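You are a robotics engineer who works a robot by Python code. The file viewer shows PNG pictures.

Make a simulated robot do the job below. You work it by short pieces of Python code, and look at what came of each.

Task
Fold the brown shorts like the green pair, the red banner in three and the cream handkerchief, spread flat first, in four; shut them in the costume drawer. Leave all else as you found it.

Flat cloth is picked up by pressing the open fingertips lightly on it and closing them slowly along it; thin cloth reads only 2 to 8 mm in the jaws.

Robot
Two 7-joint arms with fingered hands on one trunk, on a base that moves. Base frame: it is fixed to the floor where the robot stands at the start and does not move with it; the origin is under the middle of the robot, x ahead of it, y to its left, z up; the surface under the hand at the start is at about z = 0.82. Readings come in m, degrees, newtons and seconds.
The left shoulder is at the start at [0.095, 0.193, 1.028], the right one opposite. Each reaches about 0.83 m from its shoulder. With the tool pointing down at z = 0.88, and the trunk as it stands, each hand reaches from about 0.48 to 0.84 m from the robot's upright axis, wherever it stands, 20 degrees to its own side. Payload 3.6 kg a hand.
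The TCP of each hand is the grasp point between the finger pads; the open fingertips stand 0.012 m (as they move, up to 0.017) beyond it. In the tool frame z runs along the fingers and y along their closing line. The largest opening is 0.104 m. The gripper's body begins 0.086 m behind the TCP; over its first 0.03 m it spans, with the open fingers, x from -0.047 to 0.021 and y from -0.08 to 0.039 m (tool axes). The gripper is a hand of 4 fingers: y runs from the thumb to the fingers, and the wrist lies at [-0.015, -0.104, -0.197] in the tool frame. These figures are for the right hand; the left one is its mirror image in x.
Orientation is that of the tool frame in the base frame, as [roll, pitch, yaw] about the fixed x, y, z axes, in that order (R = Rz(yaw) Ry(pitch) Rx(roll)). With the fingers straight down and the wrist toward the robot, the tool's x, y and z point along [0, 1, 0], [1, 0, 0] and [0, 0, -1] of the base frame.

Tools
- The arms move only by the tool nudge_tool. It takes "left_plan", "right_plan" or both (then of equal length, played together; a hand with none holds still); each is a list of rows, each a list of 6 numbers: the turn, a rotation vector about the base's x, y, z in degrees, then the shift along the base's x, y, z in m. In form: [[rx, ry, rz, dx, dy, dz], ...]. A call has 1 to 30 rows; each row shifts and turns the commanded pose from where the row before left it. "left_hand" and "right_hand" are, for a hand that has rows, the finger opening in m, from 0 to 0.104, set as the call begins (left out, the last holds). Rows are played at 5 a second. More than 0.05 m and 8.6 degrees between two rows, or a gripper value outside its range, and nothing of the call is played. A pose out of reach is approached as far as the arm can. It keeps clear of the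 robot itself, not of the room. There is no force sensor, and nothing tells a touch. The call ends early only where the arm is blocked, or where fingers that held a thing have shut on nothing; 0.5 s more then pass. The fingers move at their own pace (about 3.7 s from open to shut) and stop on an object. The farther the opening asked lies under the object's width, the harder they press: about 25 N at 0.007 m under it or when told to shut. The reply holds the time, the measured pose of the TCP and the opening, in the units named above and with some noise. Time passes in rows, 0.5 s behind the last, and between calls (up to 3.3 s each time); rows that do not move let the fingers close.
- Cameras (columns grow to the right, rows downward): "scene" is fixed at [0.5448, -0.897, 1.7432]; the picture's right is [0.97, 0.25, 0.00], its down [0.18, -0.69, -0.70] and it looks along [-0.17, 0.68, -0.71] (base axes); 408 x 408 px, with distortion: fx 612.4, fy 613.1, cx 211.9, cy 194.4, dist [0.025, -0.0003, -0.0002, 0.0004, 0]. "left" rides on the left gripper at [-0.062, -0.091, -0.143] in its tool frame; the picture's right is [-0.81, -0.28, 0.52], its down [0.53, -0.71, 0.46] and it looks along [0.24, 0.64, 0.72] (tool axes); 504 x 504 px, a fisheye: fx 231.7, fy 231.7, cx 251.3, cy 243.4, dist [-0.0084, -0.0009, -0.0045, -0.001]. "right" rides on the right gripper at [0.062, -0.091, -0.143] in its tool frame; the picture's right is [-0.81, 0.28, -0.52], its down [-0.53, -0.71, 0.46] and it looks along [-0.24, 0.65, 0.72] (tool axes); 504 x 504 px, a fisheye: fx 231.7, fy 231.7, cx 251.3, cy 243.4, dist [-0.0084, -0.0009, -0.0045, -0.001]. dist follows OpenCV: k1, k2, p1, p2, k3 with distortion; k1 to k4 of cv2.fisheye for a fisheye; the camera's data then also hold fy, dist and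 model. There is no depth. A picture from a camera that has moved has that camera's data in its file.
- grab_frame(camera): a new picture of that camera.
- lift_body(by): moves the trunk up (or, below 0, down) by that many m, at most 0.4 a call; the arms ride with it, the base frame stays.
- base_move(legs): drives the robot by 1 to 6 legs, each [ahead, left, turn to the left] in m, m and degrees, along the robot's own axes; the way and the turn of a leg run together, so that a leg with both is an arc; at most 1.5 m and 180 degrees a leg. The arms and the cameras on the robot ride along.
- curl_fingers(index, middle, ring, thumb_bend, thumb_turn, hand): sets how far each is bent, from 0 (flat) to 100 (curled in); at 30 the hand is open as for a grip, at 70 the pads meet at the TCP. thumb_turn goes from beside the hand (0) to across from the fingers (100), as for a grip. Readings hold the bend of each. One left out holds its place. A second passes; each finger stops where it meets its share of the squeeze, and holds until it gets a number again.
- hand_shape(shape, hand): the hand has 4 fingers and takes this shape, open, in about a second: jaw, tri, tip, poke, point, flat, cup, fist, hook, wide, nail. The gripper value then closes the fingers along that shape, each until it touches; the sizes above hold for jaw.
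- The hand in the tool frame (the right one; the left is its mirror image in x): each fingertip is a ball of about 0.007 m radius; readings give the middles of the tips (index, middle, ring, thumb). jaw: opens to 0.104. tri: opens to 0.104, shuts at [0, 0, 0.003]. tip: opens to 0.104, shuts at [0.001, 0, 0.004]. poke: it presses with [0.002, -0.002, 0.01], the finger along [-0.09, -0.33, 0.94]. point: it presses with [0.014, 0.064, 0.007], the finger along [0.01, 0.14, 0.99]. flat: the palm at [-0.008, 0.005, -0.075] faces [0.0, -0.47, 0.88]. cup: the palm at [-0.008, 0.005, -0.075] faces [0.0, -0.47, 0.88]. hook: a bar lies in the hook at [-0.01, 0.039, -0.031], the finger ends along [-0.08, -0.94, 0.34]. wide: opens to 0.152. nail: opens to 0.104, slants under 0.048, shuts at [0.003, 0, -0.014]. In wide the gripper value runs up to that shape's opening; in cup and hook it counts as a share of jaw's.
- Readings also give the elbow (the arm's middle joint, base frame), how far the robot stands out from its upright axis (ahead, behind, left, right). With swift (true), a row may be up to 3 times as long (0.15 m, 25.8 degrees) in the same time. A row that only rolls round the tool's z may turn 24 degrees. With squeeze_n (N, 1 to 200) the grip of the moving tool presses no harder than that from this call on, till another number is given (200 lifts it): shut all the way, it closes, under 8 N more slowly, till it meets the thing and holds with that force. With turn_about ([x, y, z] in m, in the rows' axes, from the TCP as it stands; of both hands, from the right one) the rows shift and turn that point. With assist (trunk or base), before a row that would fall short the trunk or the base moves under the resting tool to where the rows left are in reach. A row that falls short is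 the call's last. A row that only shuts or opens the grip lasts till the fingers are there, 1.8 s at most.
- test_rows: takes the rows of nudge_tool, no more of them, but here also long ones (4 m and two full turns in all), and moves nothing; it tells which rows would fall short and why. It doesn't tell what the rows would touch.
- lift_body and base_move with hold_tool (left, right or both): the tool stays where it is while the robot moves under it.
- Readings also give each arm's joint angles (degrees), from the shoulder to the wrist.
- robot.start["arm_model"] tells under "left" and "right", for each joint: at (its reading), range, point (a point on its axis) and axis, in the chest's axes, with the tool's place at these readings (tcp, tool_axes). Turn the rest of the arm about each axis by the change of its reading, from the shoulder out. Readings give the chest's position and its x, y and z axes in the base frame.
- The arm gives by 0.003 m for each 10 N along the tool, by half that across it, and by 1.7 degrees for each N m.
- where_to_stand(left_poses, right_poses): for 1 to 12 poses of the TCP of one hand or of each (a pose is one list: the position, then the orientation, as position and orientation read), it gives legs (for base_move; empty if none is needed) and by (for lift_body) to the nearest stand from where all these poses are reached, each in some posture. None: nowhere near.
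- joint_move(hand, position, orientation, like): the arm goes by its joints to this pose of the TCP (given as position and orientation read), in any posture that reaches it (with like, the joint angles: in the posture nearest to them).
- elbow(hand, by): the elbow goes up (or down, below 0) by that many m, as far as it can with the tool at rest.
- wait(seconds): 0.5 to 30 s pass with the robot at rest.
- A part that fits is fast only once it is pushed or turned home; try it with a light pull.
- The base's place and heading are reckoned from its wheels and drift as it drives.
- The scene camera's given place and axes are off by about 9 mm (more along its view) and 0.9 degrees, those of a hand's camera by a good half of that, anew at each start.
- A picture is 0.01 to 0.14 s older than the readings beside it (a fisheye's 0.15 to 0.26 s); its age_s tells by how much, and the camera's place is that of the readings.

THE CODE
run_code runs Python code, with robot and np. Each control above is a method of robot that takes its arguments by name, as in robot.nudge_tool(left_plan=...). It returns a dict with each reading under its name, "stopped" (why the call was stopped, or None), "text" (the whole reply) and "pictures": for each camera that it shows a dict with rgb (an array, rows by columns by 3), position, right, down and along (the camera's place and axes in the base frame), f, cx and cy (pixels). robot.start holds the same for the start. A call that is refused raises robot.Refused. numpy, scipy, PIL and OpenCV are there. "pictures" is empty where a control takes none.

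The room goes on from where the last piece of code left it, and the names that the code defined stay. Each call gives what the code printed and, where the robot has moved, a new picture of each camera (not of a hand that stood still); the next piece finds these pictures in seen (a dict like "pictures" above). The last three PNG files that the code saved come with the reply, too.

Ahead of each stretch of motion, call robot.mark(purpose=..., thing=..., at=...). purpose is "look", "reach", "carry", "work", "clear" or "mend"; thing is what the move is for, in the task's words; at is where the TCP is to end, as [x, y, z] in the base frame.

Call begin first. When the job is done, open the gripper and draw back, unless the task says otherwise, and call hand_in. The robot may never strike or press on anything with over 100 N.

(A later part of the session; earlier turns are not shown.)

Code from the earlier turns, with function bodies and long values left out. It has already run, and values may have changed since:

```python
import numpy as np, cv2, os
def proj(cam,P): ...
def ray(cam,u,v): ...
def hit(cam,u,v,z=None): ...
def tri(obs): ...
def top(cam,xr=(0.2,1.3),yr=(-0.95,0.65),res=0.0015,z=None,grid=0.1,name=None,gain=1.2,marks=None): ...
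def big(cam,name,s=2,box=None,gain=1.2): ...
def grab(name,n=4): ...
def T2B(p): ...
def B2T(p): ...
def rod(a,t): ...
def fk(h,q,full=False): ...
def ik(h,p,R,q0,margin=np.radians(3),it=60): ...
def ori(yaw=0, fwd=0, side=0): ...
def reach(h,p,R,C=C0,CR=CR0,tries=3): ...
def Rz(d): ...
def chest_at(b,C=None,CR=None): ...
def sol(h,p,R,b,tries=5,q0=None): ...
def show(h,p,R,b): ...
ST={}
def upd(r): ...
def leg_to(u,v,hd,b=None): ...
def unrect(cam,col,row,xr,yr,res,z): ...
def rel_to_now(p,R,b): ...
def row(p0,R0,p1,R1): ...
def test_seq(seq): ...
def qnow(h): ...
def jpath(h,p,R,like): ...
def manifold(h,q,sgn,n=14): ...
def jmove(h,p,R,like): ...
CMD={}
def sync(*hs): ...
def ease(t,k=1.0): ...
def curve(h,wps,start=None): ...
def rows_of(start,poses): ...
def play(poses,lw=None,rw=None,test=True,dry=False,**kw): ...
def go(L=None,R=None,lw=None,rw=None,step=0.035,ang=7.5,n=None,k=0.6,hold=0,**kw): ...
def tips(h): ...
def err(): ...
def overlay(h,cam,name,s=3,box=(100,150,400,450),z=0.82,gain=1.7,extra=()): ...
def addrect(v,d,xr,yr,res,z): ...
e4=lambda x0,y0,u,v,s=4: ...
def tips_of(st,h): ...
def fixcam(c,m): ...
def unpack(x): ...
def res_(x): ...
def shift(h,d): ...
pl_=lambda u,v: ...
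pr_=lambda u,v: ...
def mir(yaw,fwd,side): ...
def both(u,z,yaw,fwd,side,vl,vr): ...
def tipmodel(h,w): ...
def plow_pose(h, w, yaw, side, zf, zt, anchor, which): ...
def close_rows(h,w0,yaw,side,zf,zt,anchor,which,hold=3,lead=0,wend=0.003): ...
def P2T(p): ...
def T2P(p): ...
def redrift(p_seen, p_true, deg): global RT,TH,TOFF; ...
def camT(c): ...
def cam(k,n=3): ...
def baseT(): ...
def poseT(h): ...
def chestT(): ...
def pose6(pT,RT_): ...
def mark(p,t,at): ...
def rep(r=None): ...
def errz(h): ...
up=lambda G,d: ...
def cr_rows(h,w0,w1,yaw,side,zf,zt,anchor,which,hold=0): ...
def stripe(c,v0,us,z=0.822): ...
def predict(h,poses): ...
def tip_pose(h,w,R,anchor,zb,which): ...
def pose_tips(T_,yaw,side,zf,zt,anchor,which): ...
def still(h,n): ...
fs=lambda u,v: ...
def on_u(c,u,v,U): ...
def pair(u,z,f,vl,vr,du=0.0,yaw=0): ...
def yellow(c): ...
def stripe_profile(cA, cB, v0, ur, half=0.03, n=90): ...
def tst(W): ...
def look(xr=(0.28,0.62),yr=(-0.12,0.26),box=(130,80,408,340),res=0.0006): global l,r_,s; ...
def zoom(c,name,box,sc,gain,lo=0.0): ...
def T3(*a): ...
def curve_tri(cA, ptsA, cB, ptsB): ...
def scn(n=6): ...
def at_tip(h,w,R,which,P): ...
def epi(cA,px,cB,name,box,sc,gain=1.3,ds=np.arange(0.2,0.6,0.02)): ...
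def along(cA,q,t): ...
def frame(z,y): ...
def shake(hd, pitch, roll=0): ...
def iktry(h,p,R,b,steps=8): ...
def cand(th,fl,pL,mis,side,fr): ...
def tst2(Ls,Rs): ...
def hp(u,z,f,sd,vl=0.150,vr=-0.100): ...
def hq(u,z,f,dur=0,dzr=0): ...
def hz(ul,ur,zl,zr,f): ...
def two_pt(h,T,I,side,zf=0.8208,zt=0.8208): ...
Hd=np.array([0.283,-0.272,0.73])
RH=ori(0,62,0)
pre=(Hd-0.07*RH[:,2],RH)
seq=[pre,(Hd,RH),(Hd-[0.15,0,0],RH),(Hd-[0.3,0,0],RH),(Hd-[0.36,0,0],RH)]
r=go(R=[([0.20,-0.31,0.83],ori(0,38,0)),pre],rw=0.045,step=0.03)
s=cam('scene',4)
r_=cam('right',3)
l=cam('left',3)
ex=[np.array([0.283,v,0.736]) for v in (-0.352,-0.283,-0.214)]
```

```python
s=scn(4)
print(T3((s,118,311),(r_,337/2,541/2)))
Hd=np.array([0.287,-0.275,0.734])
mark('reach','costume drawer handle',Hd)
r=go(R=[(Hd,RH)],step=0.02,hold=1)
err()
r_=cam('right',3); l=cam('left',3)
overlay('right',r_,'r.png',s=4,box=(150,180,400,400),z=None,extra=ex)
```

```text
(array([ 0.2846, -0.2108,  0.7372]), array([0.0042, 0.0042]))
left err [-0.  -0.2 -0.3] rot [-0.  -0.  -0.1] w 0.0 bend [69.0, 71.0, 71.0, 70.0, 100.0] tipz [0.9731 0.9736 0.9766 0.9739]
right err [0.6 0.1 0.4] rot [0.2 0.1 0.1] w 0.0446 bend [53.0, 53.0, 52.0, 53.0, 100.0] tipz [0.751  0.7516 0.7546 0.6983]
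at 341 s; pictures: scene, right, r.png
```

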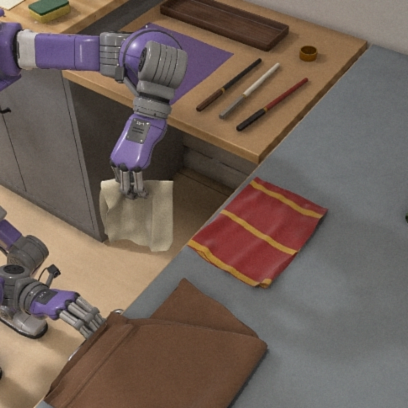

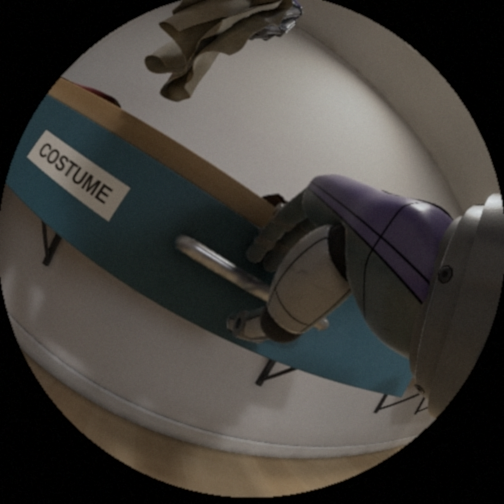

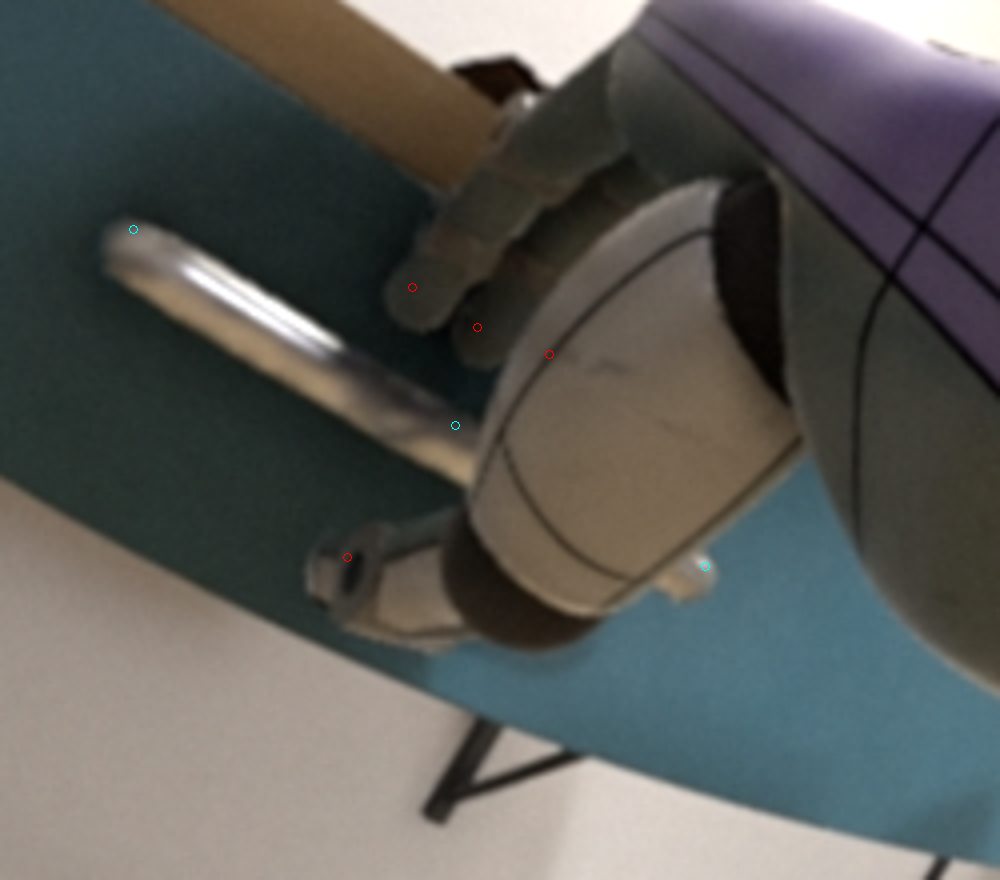

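```python
p0=CMD['right'][0].copy(); p1=np.array([0.291,-0.275,0.731])
mark('reach','costume drawer handle',p1)
ps=[(p0+(p1-p0)*min(1,(i+1)/5),RH) for i in range(8)]
r=play({'right':ps},rw=0.0)
err()
r_=cam('right',3)
overlay('right',r_,'r.png',s=4,box=(150,180,400,400),z=None,extra=ex)
```

```text
left err [ 0.  -0.3 -0.4] rot [-0.  -0.  -0.1] w 0.0 bend [69.0, 71.0, 71.0, 70.0, 100.0] tipz [0.973  0.9735 0.9765 0.9738]
right err [ 0.1 -0.3 -0.4] rot [0.3 0.1 0. ] w 0.0 bend [71.0, 73.0, 71.0, 69.0, 100.0] tipz [0.7227 0.7219 0.7261 0.7156]
at 345 s; pictures: scene, right, r.png
```

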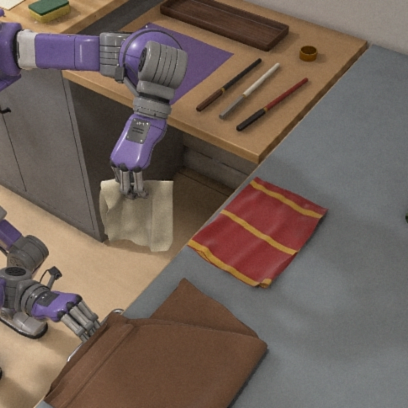

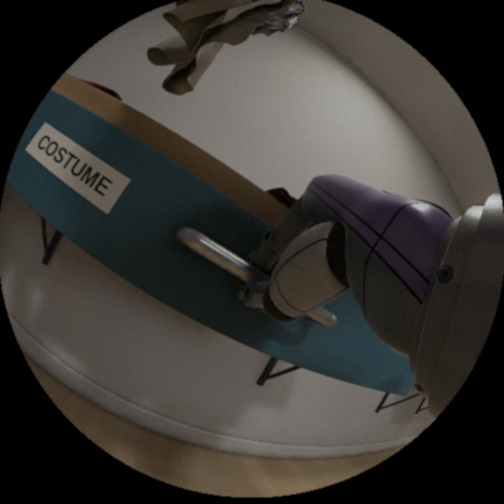

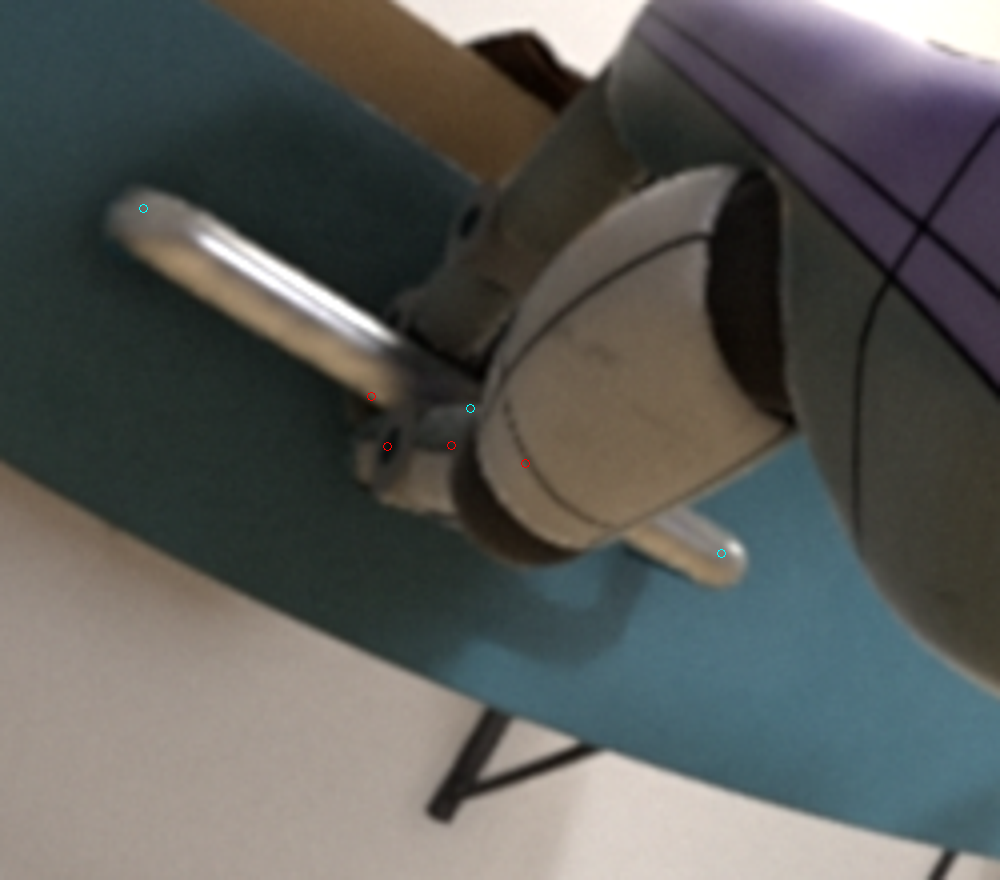

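```python
p1=CMD['right'][0]+np.array([-0.2,0,0])
mark('work','costume drawer',p1)
r=go(R=[(p1,RH)],step=0.014)
err()
s=scn(4); l=cam('left',3); r_=cam('right',3)
big(s,'s.png',2.5,box=(0,0,408,408)); big(l,'l.png',2,box=(0,0,504,504))
```

```text
left err [ 0.3 -0.2 -0.5] rot [0. 0. 0.] w 0.0 bend [69.0, 71.0, 71.0, 70.0, 100.0] tipz [0.9729 0.9734 0.9764 0.9737]
right err [ 1.2 -1.2 -0.4] rot [ 0.3  0.1 -0.1] w 0.0 bend [71.0, 73.0, 71.0, 69.0, 100.0] tipz [0.7227 0.7229 0.7271 0.7156]
at 350 s; pictures: scene, right, s.png, l.png
```

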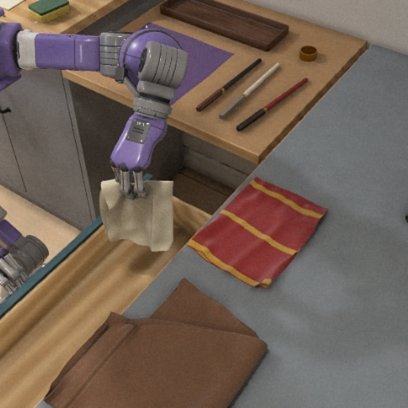

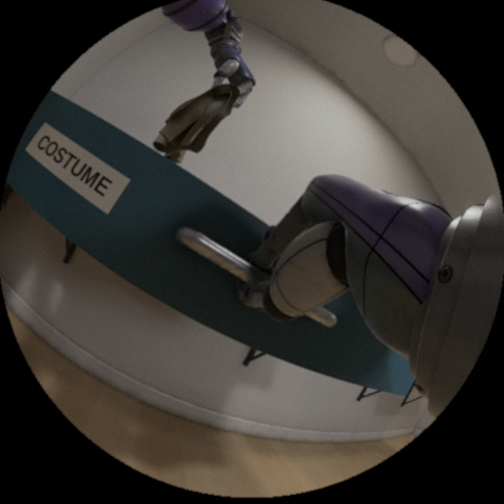

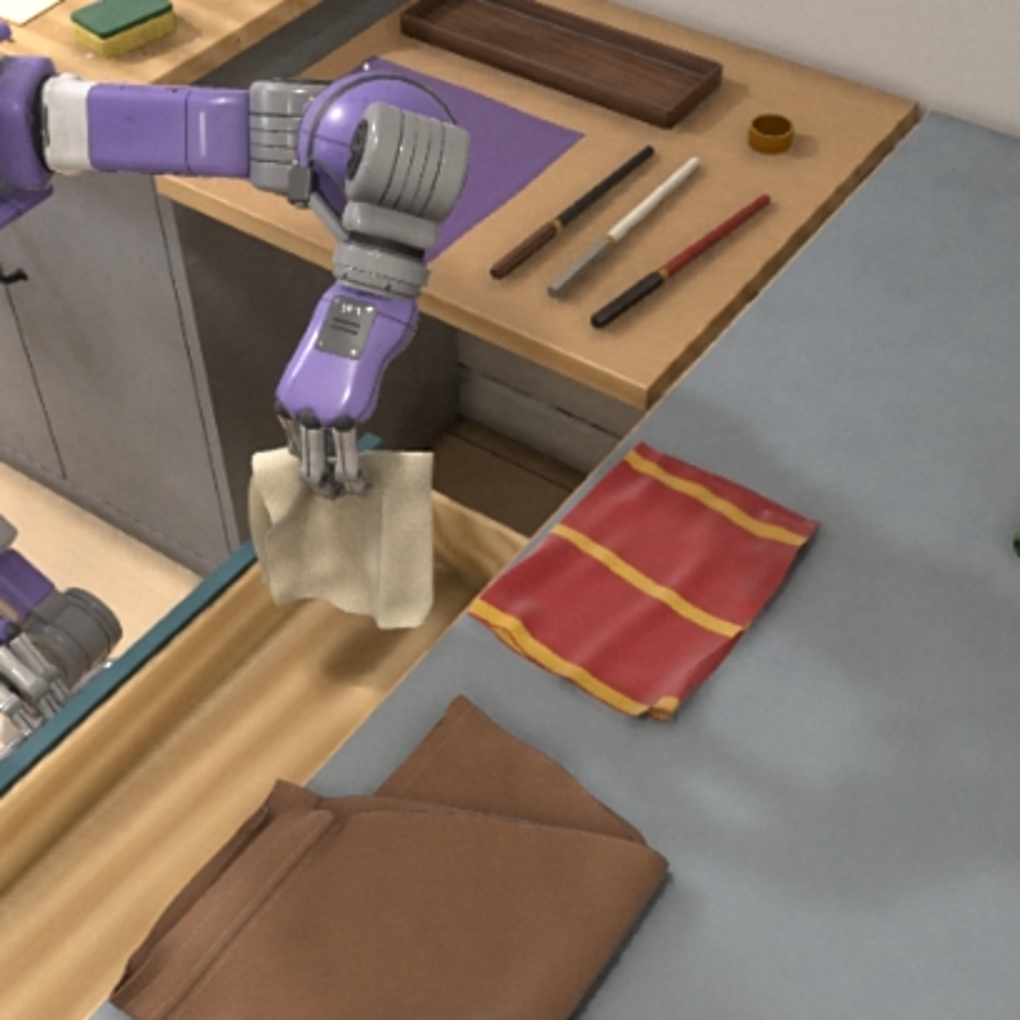

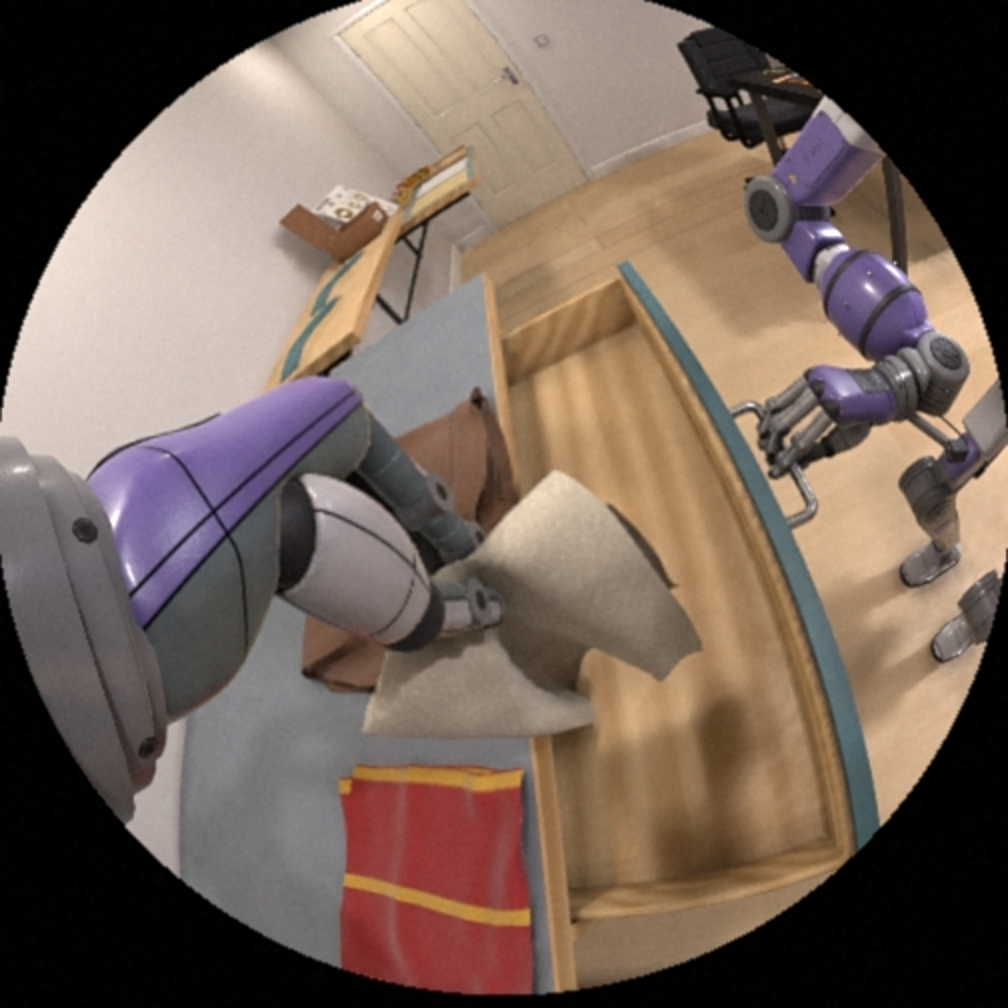

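```python
mark('work','costume drawer',CMD['right'][0]+np.array([-0.14,0,0]))
for i in range(7):
    p0=CMD['right'][0].copy()
    r=play({'right':[(p0+np.array([-0.01*(k+1),-0.00007*(k+1),0]),RH) for k in range(2)]})
    if r is None: break
    e=poseT('right')[0]-CMD['right'][0]
    print(np.round(CMD['right'][0],4),np.round(e*1000,1),ST['right_bend'])
    if e[0]>0.003 or r.get('stopped') or ST['right_bend'][0]<68: break
s=scn(4); l=cam('left',3); r_=cam('right',3)
big(s,'s.png',2.5,box=(0,0,408,408)); big(l,'l.png',2,box=(0,0,504,504))
```

```text
[ 0.071  -0.2751  0.731 ] [ 1.7 -1.1 -0.4] [71.0, 73.0, 71.0, 69.0, 100.0]
[ 0.051  -0.2753  0.731 ] [ 1.5 -1.1 -0.5] [71.0, 73.0, 71.0, 69.0, 100.0]
[ 0.031  -0.2754  0.731 ] [ 1.7 -1.1 -0.5] [71.0, 73.0, 71.0, 69.0, 100.0]
[ 0.011  -0.2756  0.731 ] [ 1.1 -1.3 -0.2] [70.0, 73.0, 71.0, 69.0, 100.0]
[-0.009  -0.2757  0.731 ] [ 1.5 -1.3 -0.2] [70.0, 73.0, 71.0, 69.0, 100.0]
[-0.029  -0.2758  0.731 ] [ 2.2 -1.3 -0.1] [70.0, 73.0, 71.0, 69.0, 100.0]
[-0.049 -0.276  0.731] [ 2.  -1.  -0.1] [70.0, 73.0, 71.0, 69.0, 100.0]
at 357 s; pictures: scene, right, s.png, l.png
```

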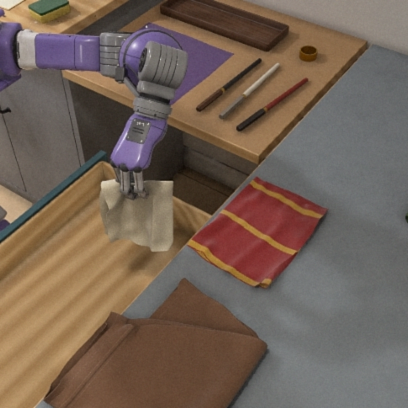

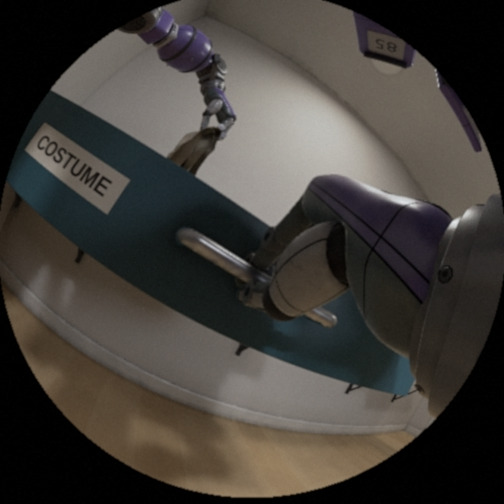

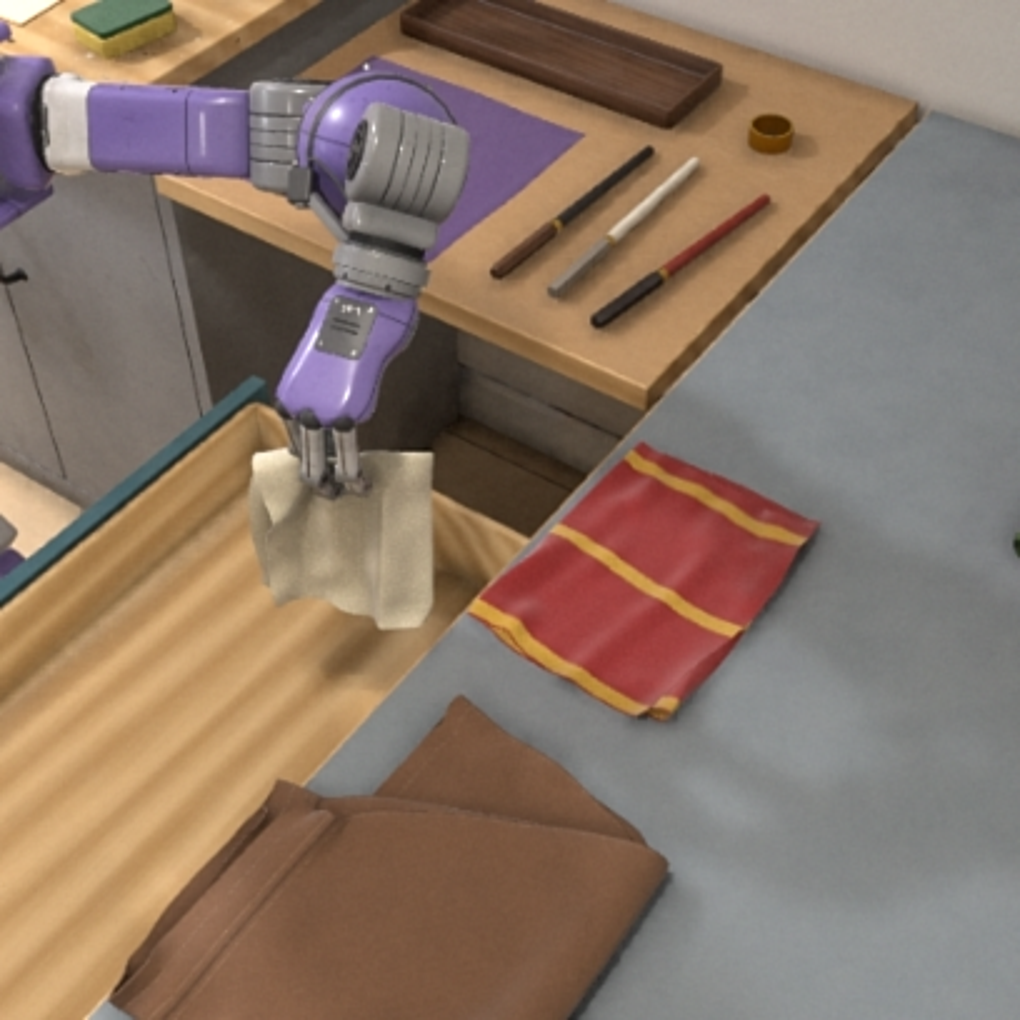

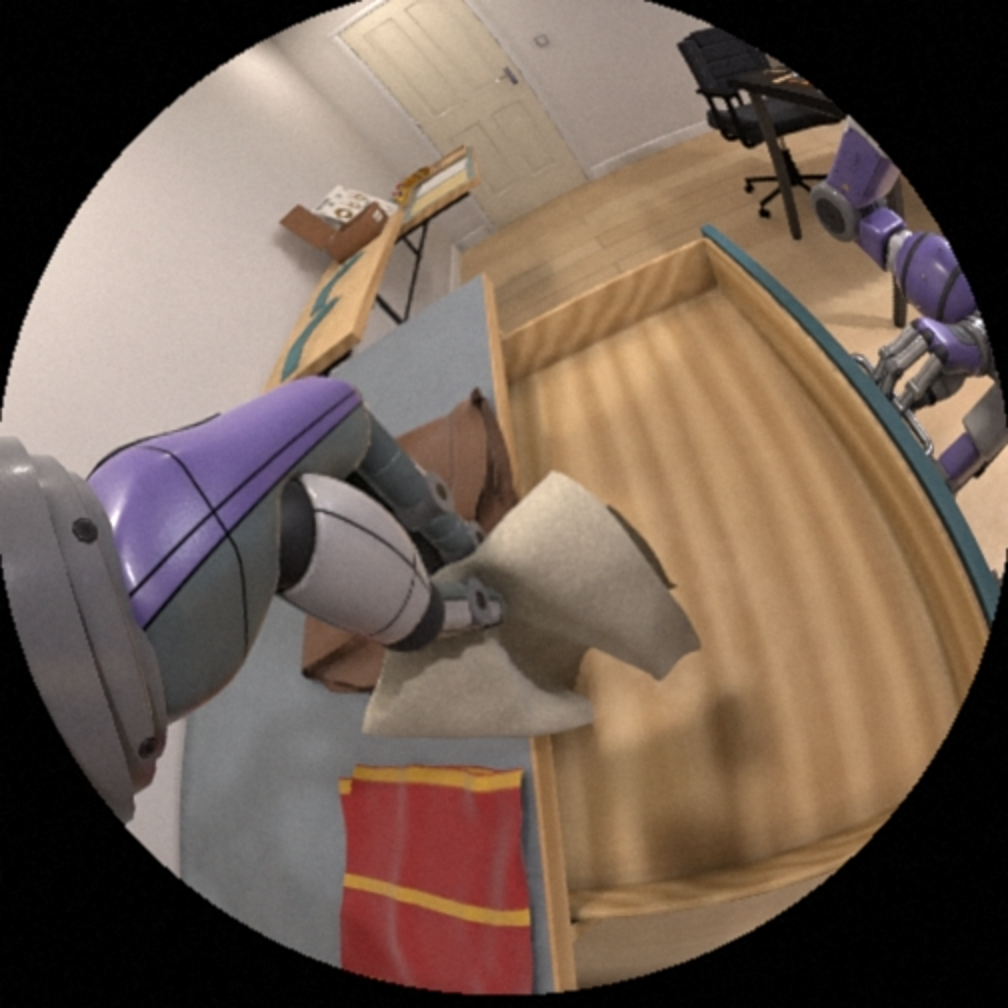

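```python
zoom(s,'a.png',(0,140,220,408),4,1.0,0)
zoom(l,'b.png',(240,90,504,480),3,1.3,0)
def topg(cam,xr,yr,res,z):
    xs=np.arange(xr[0],xr[1],res); ys=np.arange(yr[0],yr[1],res)
    X,Y=np.meshgrid(xs,ys,indexing='ij')
    P=np.stack([X.ravel(),Y.ravel(),np.full(X.size,z)],1)
    q=proj(cam,P).reshape(X.shape+(2,)).astype(np.float32)
    return cv2.remap(cam['rgb'].astype(np.float32).mean(2),q[...,0],q[...,1],cv2.INTER_LINEAR)
from scipy.ndimage import gaussian_filter1d
for z in np.arange(0.67,0.725,0.004):
    A=topg(s,(0.03,0.17),(-0.32,-0.2),0.001,z).mean(1); B=topg(l,(0.03,0.17),(-0.32,-0.2),0.001,z).mean(1)
    A=A-gaussian_filter1d(A,15); B=B-gaussian_filter1d(B,15)
    print(round(z,3),round(np.corrcoef(A,B)[0,1],2))
```

```text
0.67 -0.47
0.674 -0.2
0.678 0.14
0.682 0.49
0.686 0.75
0.69 0.9
0.694 0.95
0.698 0.94
0.702 0.85
0.706 0.71
0.71 0.51
0.714 0.28
0.718 0.04
0.722 -0.19
at 357 s; pictures: a.png, b.png
```

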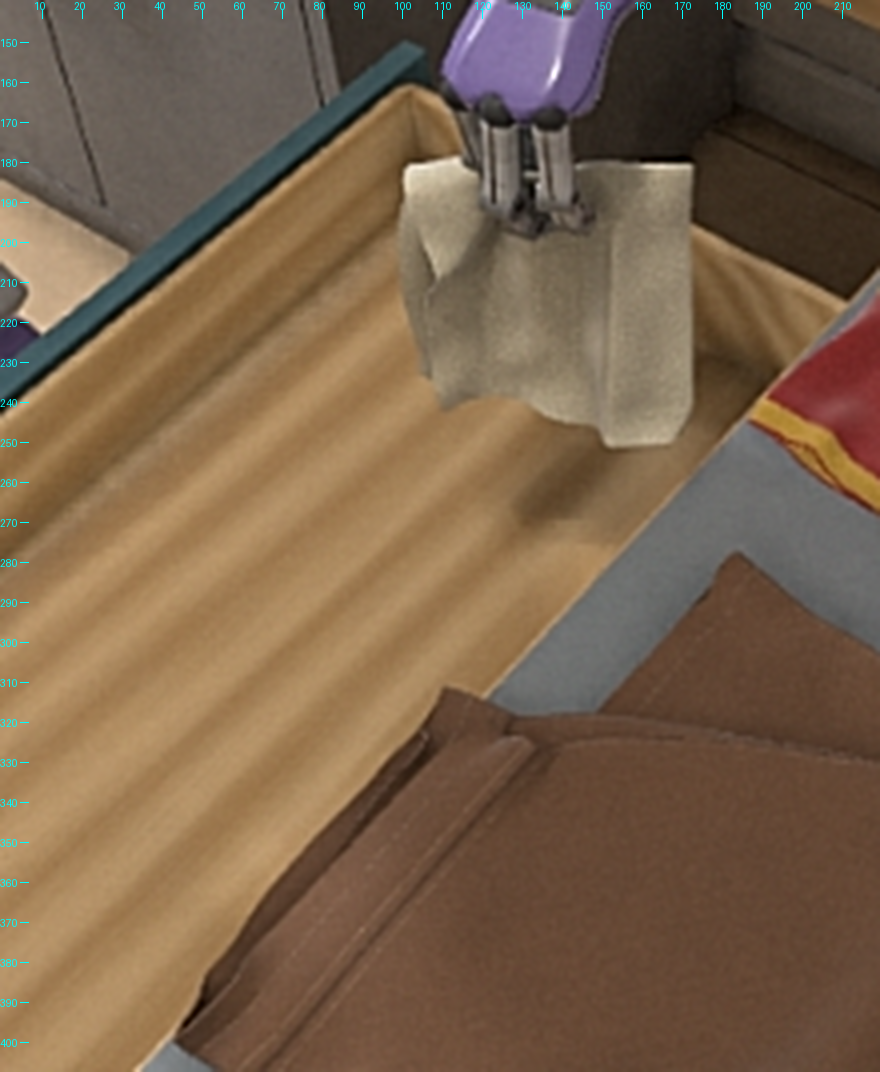

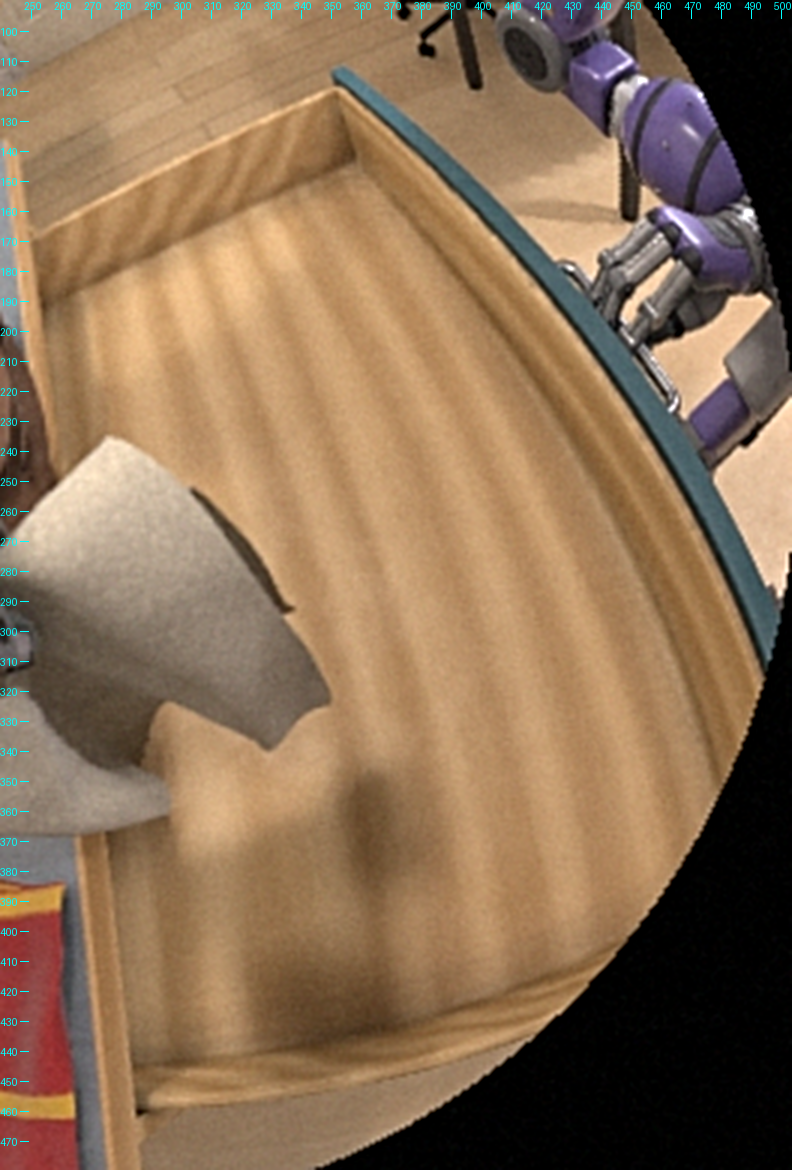

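```python
ZD=0.695
for p in [(358,143),(255,190),(438,226),(478,350),(284,444),(350,439),(440,408)]: print('floor',p,np.round(hit(l,*p,ZD),3))
for z in (0.76,0.77):
    for p in [(352,120),(252,168),(286,458),(350,454),(490,318)]: print('top',z,p,np.round(hit(l,*p,z),3))
    for p in [(103,162),(210,217),(2,245)]: print(' sc top',z,p,np.round(hit(s,*p,z),3))
for p in [(2,277),(99,195),(190,235)]: print(' sc floor',p,np.round(hit(s,*p,ZD),3))
for p in [(246,150),(266,368),(276,470)]: print('table edge',np.round(hit(l,*p,0.8212),3))
print(ST.keys()); print(ST.get('stands_out'), chestT())
```

```text
floor (358, 143) [ 0.011 -0.619  0.695]
floor (255, 190) [ 0.372 -0.632  0.695]
floor (438, 226) [-0.024 -0.259  0.695]
floor (478, 350) [ 0.006 -0.003  0.695]
floor (284, 444) [0.378 0.06  0.695]
floor (350, 439) [0.257 0.065 0.695]
floor (440, 408) [0.098 0.062 0.695]
top 0.76 (352, 120) [-0.003 -0.649  0.76 ]
top 0.76 (252, 168) [ 0.341 -0.654  0.76 ]
top 0.76 (286, 458) [0.346 0.072 0.76 ]
top 0.76 (350, 454) [0.247 0.076 0.76 ]
top 0.76 (490, 318) [-0.005 -0.042  0.76 ]
 sc top 0.76 (103, 162) [-0.01   0.086  0.76 ]
 sc top 0.76 (210, 217) [0.304 0.083 0.76 ]
 sc top 0.76 (2, 245) [-0.012 -0.228  0.76 ]
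top 0.77 (352, 120) [ 0.002 -0.631  0.77 ]
top 0.77 (252, 168) [ 0.337 -0.637  0.77 ]
top 0.77 (286, 458) [0.341 0.069 0.77 ]
top 0.77 (350, 454) [0.245 0.073 0.77 ]
top 0.77 (490, 318) [-0.    -0.042  0.77 ]
 sc top 0.77 (103, 162) [-0.001  0.079  0.77 ]
 sc top 0.77 (210, 217) [0.309 0.076 0.77 ]
 sc top 0.77 (2, 245) [-0.004 -0.232  0.77 ]
 sc floor (2, 277) [ 0.001 -0.26   0.695]
 sc floor (99, 195) [0.007 0.041 0.695]
 sc floor (190, 235) [0.264 0.061 0.695]
table edge [ 0.324 -0.662  0.821]
table edge [ 0.333 -0.083  0.821]
table edge [0.333 0.073 0.821]
dict_keys(['stopped', 'time_s', 'left_position', 'left_orientation', 'left_width', 'left_shape', 'left_bend', 'left_fingertips', 'left_joint angles', 'left_elbow', 'right_position', 'right_orientation', 'right_width', 'right_shape', 'right_bend', 'right_fingertips', 'right_joint angles', 'right_elbow', 'trunk travel left (down, up)', 'robot x, y, heading', 'stands out', 'chest position', 'chest axes', 'arm_model', "left joints allow a turn about the tool's z of", "right joints allow a turn about the tool's z of", 'stopped in row 11 (left hand)', 'stopped in row 3 (left hand)', 'stopped in row 5 (left hand)'])
None (array([-0.25641933, -0.1922752 ,  1.0395    ]), array([[ 0.80339784, -0.02880696,  0.59471268],
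       [ 0.02327413,  0.99958264,  0.01695316],
       [-0.595     ,  0.0003    ,  0.8037    ]]))
at 357 s; pictures: none, as the robot has not moved
```

```python
pR=CMD['right'][0].copy()
Rw=[(pR+np.array([-0.022,0,0.012]),RH),(pR+np.array([-0.026,-0.02,0.08]),ori(0,60,0)),(np.array([0.0,-0.34,0.89]),ori(5,48,0)),(np.array([0.12,-0.38,0.93]),ori(15,30,0))]
Lw=[(np.array([0.17,-0.075,0.93]),ori(-40,4,0)),(np.array([0.085,-0.035,0.85]),ori(0,5,0))]
go(L=Lw,R=Rw,dry=True)
print(predict('right',Rw),predict('left',Lw))
lay=[(np.array([0.13,-0.035,0.80]),ori(0,0,0)),(np.array([0.19,-0.035,0.74]),ori(0,-8,0)),(np.array([0.235,-0.035,0.712]),ori(0,-12,0))]
print(tst2(Lw+lay,Rw+[Rw[-1]]))
print(predict('left',Lw+lay))
print(ST['left_joint angles'],ST['right_joint angles'],ST['stands out'])
```

```text
N 15
TEST: left hand would fall short: row 13, 14, 15 (row 13: joint 4 at its end (1 is at the shoulder); short by 0.016 m and 5.0 degrees; the last pose is in reach with the trunk moved by 0.1 m; with assist the robot looks for a place from which the rows are in reach)
right hand would fall short: row 3, 4, 5, 6, 8, 9, 10, 11, 12, 13, 14, 15 (row 3: the arm would meet the robot's body; short by 0.011 m and 0.0 degrees; the last pose is in reach with the trunk moved by 0.15 m; with assist the robot looks for a place from which the rows are in reach)
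left fingertips at the last pose, as now bent (base frame): [[0.084, -0.068, 0.845], [0.089, -0.054, 0.846], [0.092, -0.036, 0.849], [0.073, -0.057, 0.846]]
right fingertips at the last pose, as now bent (base frame): [[-0.018, -0.385, 0.927], [-0.026, -0.402, 0.929], [-0.025, -0.419, 0.931], [-0.028, -0.39, 0.925]]
(np.float64(0.682), np.float64(0.718), array([ 37., 104.,   4., 141.,  52., -36.,  64.])) (np.float64(0.957), np.float64(0.945), array([117.,  57., -74., 141.,  56., -92.,  78.]))
left hand would fall short: row 2, 3 (row 2: joint 4 at its end (1 is at the shoulder); short by 0.035 m and 11.0 degrees; another posture of the arm reaches the last pose; with assist the robot looks for a place from which the rows are in reach)
right hand would fall short: row 2, 3, 4, 5 (row 2: the arm would meet the robot's body; short by 0.053 m and 1.0 degrees; the last pose is in reach with the trunk moved by 0.15 m; with assist the robot looks for a place from which the rows are in reach)
(np.float64(0.862), np.float64(0.891), array([108.,  43., -83., 100.,  54., -73.,  59.]))
[126.7, 28.1, -60.2, 70.1, 104.5, -84.9, -35.1] [38.0, 42.7, -98.5, 128.9, -102.9, -98.6, 92.7] [0.66, 0.29, 0.4, 0.45]
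at 357 s; pictures: scene
```

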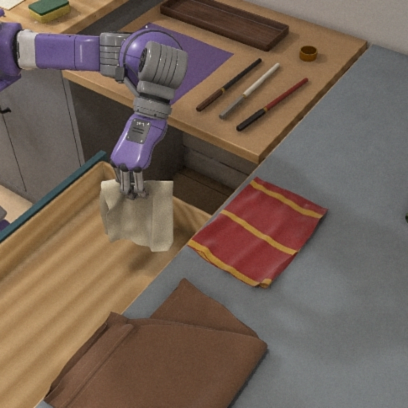

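```python
print(ST['trunk travel left (down, up)'])
pR=CMD['right'][0].copy(); p1=pR+np.array([-0.024,0,0.013])
mark('clear','costume drawer handle',p1)
ps=[(pR+np.array([0.002,0,0]),RH)]*6+[(pR+(p1-pR)*f,RH) for f in (0.3,0.7,1.0)]
r=play({'right':ps},rw=0.05)
err(); print(np.round(tips('right'),3))
l=cam('left',3); r_=cam('right',3)
ex=[np.array([-0.055,v,0.733]) for v in (-0.352,-0.283,-0.214)]
overlay('right',r_,'r.png',s=4,box=(150,180,400,400),z=None,extra=ex)
zoom(l,'b.png',(400,130,504,260),6,1.3,0)
```

```text
[-0.255, 0.281]
left err [-0.3 -0.2 -0.1] rot [-0.1 -0.  -0.1] w 0.0 bend [69.0, 71.0, 71.0, 70.0, 100.0] tipz [0.9733 0.9738 0.9768 0.9741]
right err [-0.1  0.2  0.9] rot [0.2 0.1 0.1] w 0.0501 bend [50.0, 51.0, 51.0, 50.0, 100.0] tipz [0.7638 0.7641 0.7662 0.7073]
[[-0.054 -0.271  0.771]
 [-0.054 -0.287  0.771]
 [-0.058 -0.304  0.773]
 [-0.086 -0.275  0.714]]
at 359 s; pictures: scene, right, r.png, b.png
```

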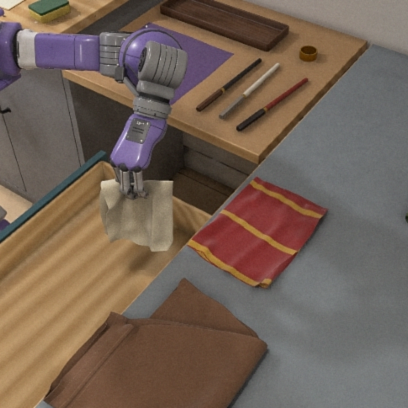

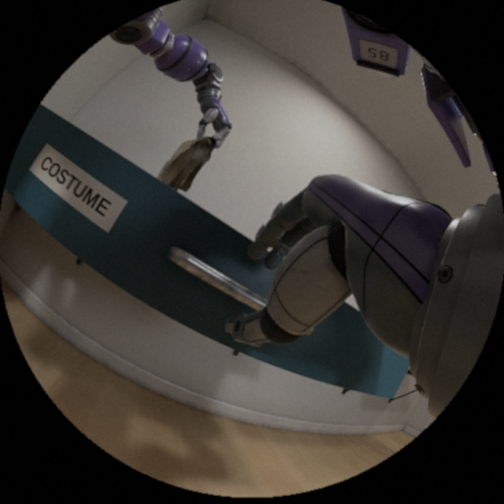

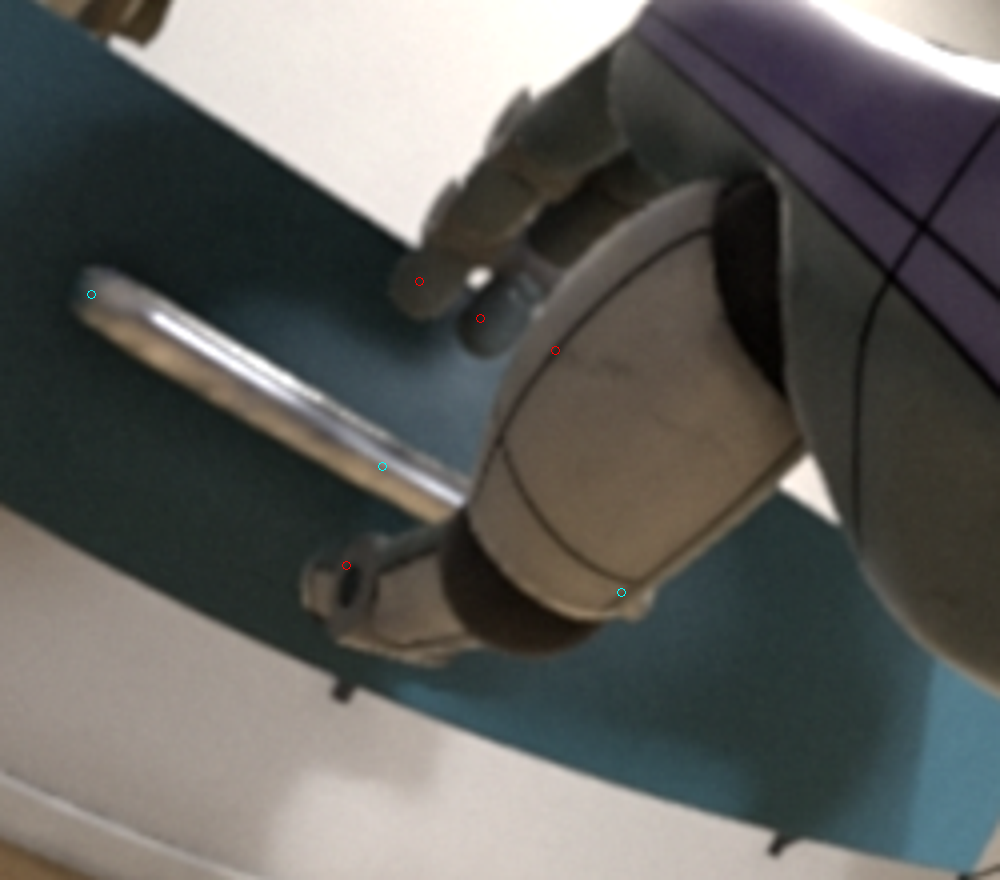

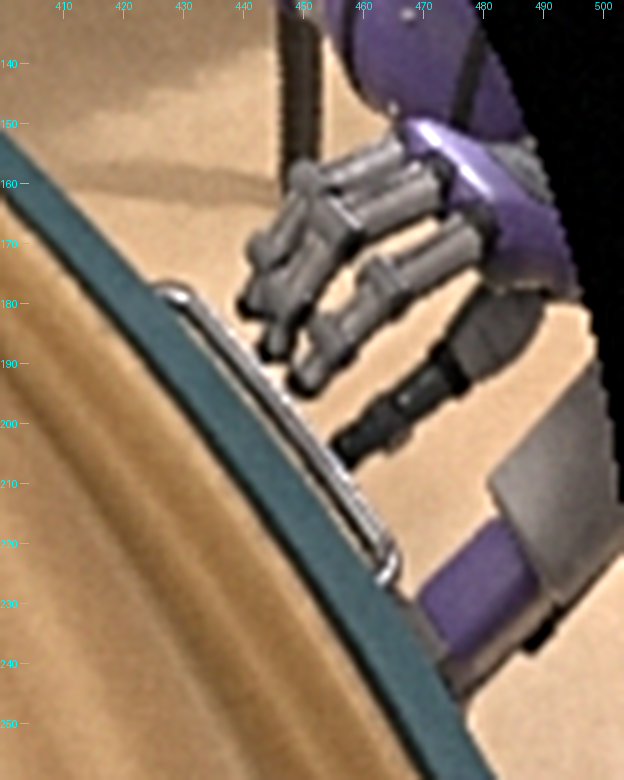

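```python
mark('clear','costume drawer handle',CMD['right'][0]+np.array([0,0,0.12]))
r=upd(robot.lift_body(by=0.12,hold_tool='left')); print(r['stopped']); sync()
print(poseT('left'),poseT('right'),chestT(),ST['trunk travel left (down, up)'],baseT())
print(ST['left_joint angles'],ST['right_joint angles'])
Rw=[(np.array([0.0,-0.33,0.90]),ori(5,50,0)),(np.array([0.12,-0.37,0.93]),ori(15,30,0))]
go(L=Lw,R=Rw,dry=True)
print(predict('right',Rw),predict('left',Lw))
print(tst2(Lw+lay,Rw+[Rw[-1]]*3))
print(predict('left',Lw+lay))
```

```text
None
(array([ 0.26736025, -0.11999125,  0.9832    ]), array([[ 0.97850749,  0.20579857,  0.01303962],
       [ 0.20620387, -0.97597904, -0.07031986],
       [-0.00174533,  0.07149734, -0.99743926]])) (array([-0.0669027 , -0.27576829,  0.8693    ]), array([[ 0.        ,  0.4352311 ,  0.90031877],
       [ 1.        , -0.        , -0.        ],
       [ 0.        ,  0.90031877, -0.4352311 ]])) (array([-0.27780914, -0.19263025,  1.1518    ]), array([[ 0.86504617, -0.02871505,  0.50084177],
       [ 0.02489072,  0.99962204,  0.01436411],
       [-0.5011    ,  0.        ,  0.8654    ]])) [-0.375, 0.161] [-0.33432336 -0.19531029  1.7       ]
[109.6, 29.0, -64.4, 70.1, 101.6, -75.0, -42.8] [32.1, 42.7, -99.3, 132.0, -105.5, -98.5, 88.9]
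N 14
TEST: right hand would fall short: row 4, 5, 6, 7, 8, 9, 10, 11, 12, 13, 14 (row 4: joint 4 at its end (1 is at the shoulder); short by 0.005 m and 1.0 degrees; the last pose is in reach with the trunk moved by 0.05 m; with assist the robot looks for a place from which the rows are in reach)
left fingertips at the last pose, as now bent (base frame): [[0.084, -0.068, 0.847], [0.089, -0.054, 0.848], [0.092, -0.036, 0.851], [0.074, -0.057, 0.848]]
right fingertips at the last pose, as now bent (base frame): [[0.011, -0.381, 0.943], [0.008, -0.397, 0.943], [0.004, -0.414, 0.947], [-0.046, -0.378, 0.912]]
(np.float64(0.84), np.float64(0.904), array([ 81.,  82., -75., 141.,   1., -43.,  82.])) (np.float64(0.963), np.float64(0.98), array([ 85.,  59., -78., 141.,  23., -84.,  80.]))
right hand would fall short: row 1, 2, 3, 4, 5 (row 1: joint 4 at its end (1 is at the shoulder); short by 0.043 m and 7.0 degrees; the last pose is in reach with the trunk moved by 0.05 m; with assist the robot looks for a place from which the rows are in reach)
(np.float64(0.877), np.float64(0.943), array([ 88.,  35., -81.,  83.,  45., -61.,  54.]))
at 361 s; pictures: scene, right
```

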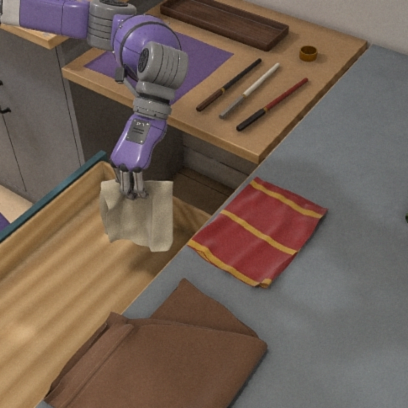

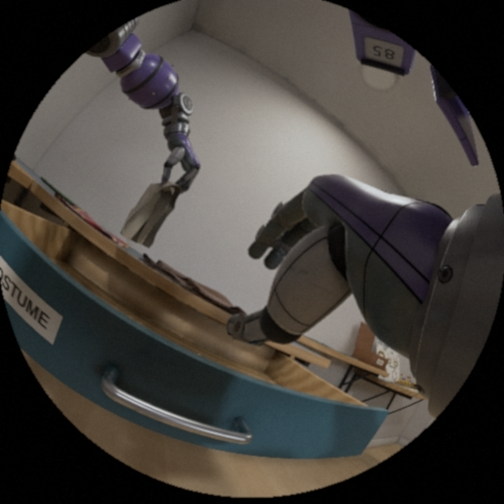

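```python
r_=cam('right',4)
zoom(r_,'a.png',(0,150,260,350),4,2.2,0)
Rw=[(np.array([0.04,-0.33,0.89]),ori(5,60,0)),(np.array([0.17,-0.38,0.93]),ori(20,35,0))]
go(L=Lw,R=Rw,dry=True)
print(predict('right',Rw))
```

```text
N 14
TEST: right hand would fall short: row 8, 9 (row 8: joint 4 at its end (1 is at the shoulder); short by 0.023 m and 4.0 degrees; another posture of the arm reaches the last pose; with assist the robot looks for a place from which the rows are in reach)
left fingertips at the last pose, as now bent (base frame): [[0.084, -0.068, 0.847], [0.089, -0.054, 0.848], [0.092, -0.036, 0.851], [0.074, -0.057, 0.848]]
right fingertips at the last pose, as now bent (base frame): [[0.052, -0.407, 0.946], [0.051, -0.423, 0.946], [0.047, -0.44, 0.949], [-0.002, -0.409, 0.909]]
(np.float64(0.847), np.float64(0.915), array([ 83.,  81., -76., 136.,  -7., -38.,  86.]))
at 361 s; pictures: scene, a.png
```

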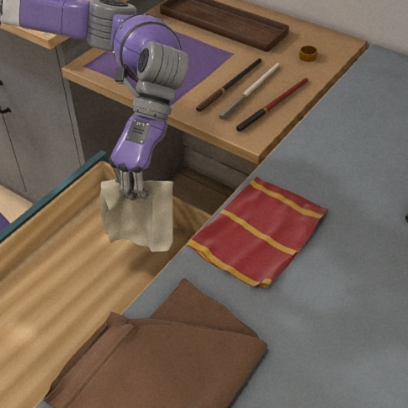

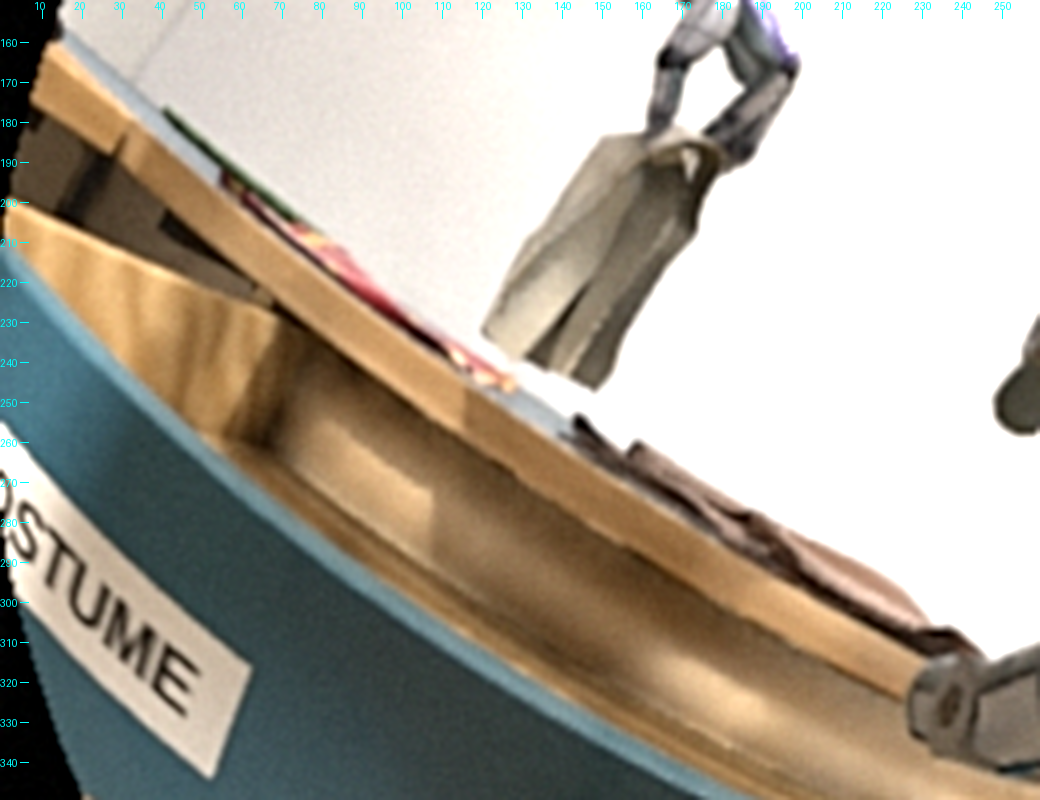

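```python
for p in [(68,263),(108,292),(150,318),(185,338)]: print(np.round(hit(r_,*p,ZD),3))
Rw=[(np.array([0.07,-0.34,0.885]),ori(5,60,0)),(np.array([0.22,-0.40,0.925]),ori(20,40,0))]
go(L=Lw,R=Rw,dry=True)
print(predict('right',Rw))
```

```text
[0.383 0.037 0.695]
[ 0.39  -0.104  0.695]
[ 0.396 -0.237  0.695]
[ 0.386 -0.345  0.695]
N 14
TEST: every row is in reach
left fingertips at the last pose, as now bent (base frame): [[0.084, -0.068, 0.847], [0.089, -0.054, 0.848], [0.092, -0.036, 0.851], [0.074, -0.057, 0.848]]
right fingertips at the last pose, as now bent (base frame): [[0.088, -0.445, 0.943], [0.087, -0.461, 0.943], [0.084, -0.478, 0.946], [0.038, -0.447, 0.902]]
(np.float64(0.843), np.float64(0.925), array([ 82.,  77., -76., 125., -18., -30.,  96.]))
at 361 s; pictures: scene
```

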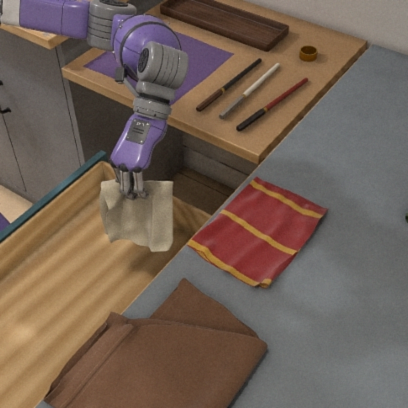

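```python
mark('carry','cream handkerchief',Lw[-1][0])
r=go(L=Lw,R=Rw,rw=0.07,step=0.03,ang=6,hold=2)
err()
s=scn(4); l=cam('left',3); r_=cam('right',3)
big(s,'s.png',4,box=(0,100,250,330)); big(l,'l.png',2,box=(0,0,504,504),gain=1.3); big(r_,'r.png',2,box=(0,0,504,504),gain=1.5)
```

```text
left err [-0.4  0.1  1.9] rot [ 0.   0.  -0.1] w 0.0 bend [68.0, 71.0, 71.0, 70.0, 100.0] tipz [0.8403 0.8409 0.8438 0.841 ]
right err [-0.1  0.2  0.8] rot [-0.1 -0.1  0. ] w 0.0685 bend [43.0, 43.0, 43.0, 45.0, 99.0] tipz [0.9434 0.9429 0.9458 0.8885]
at 366 s; pictures: scene, right, left, s.png, l.png, r.png
```

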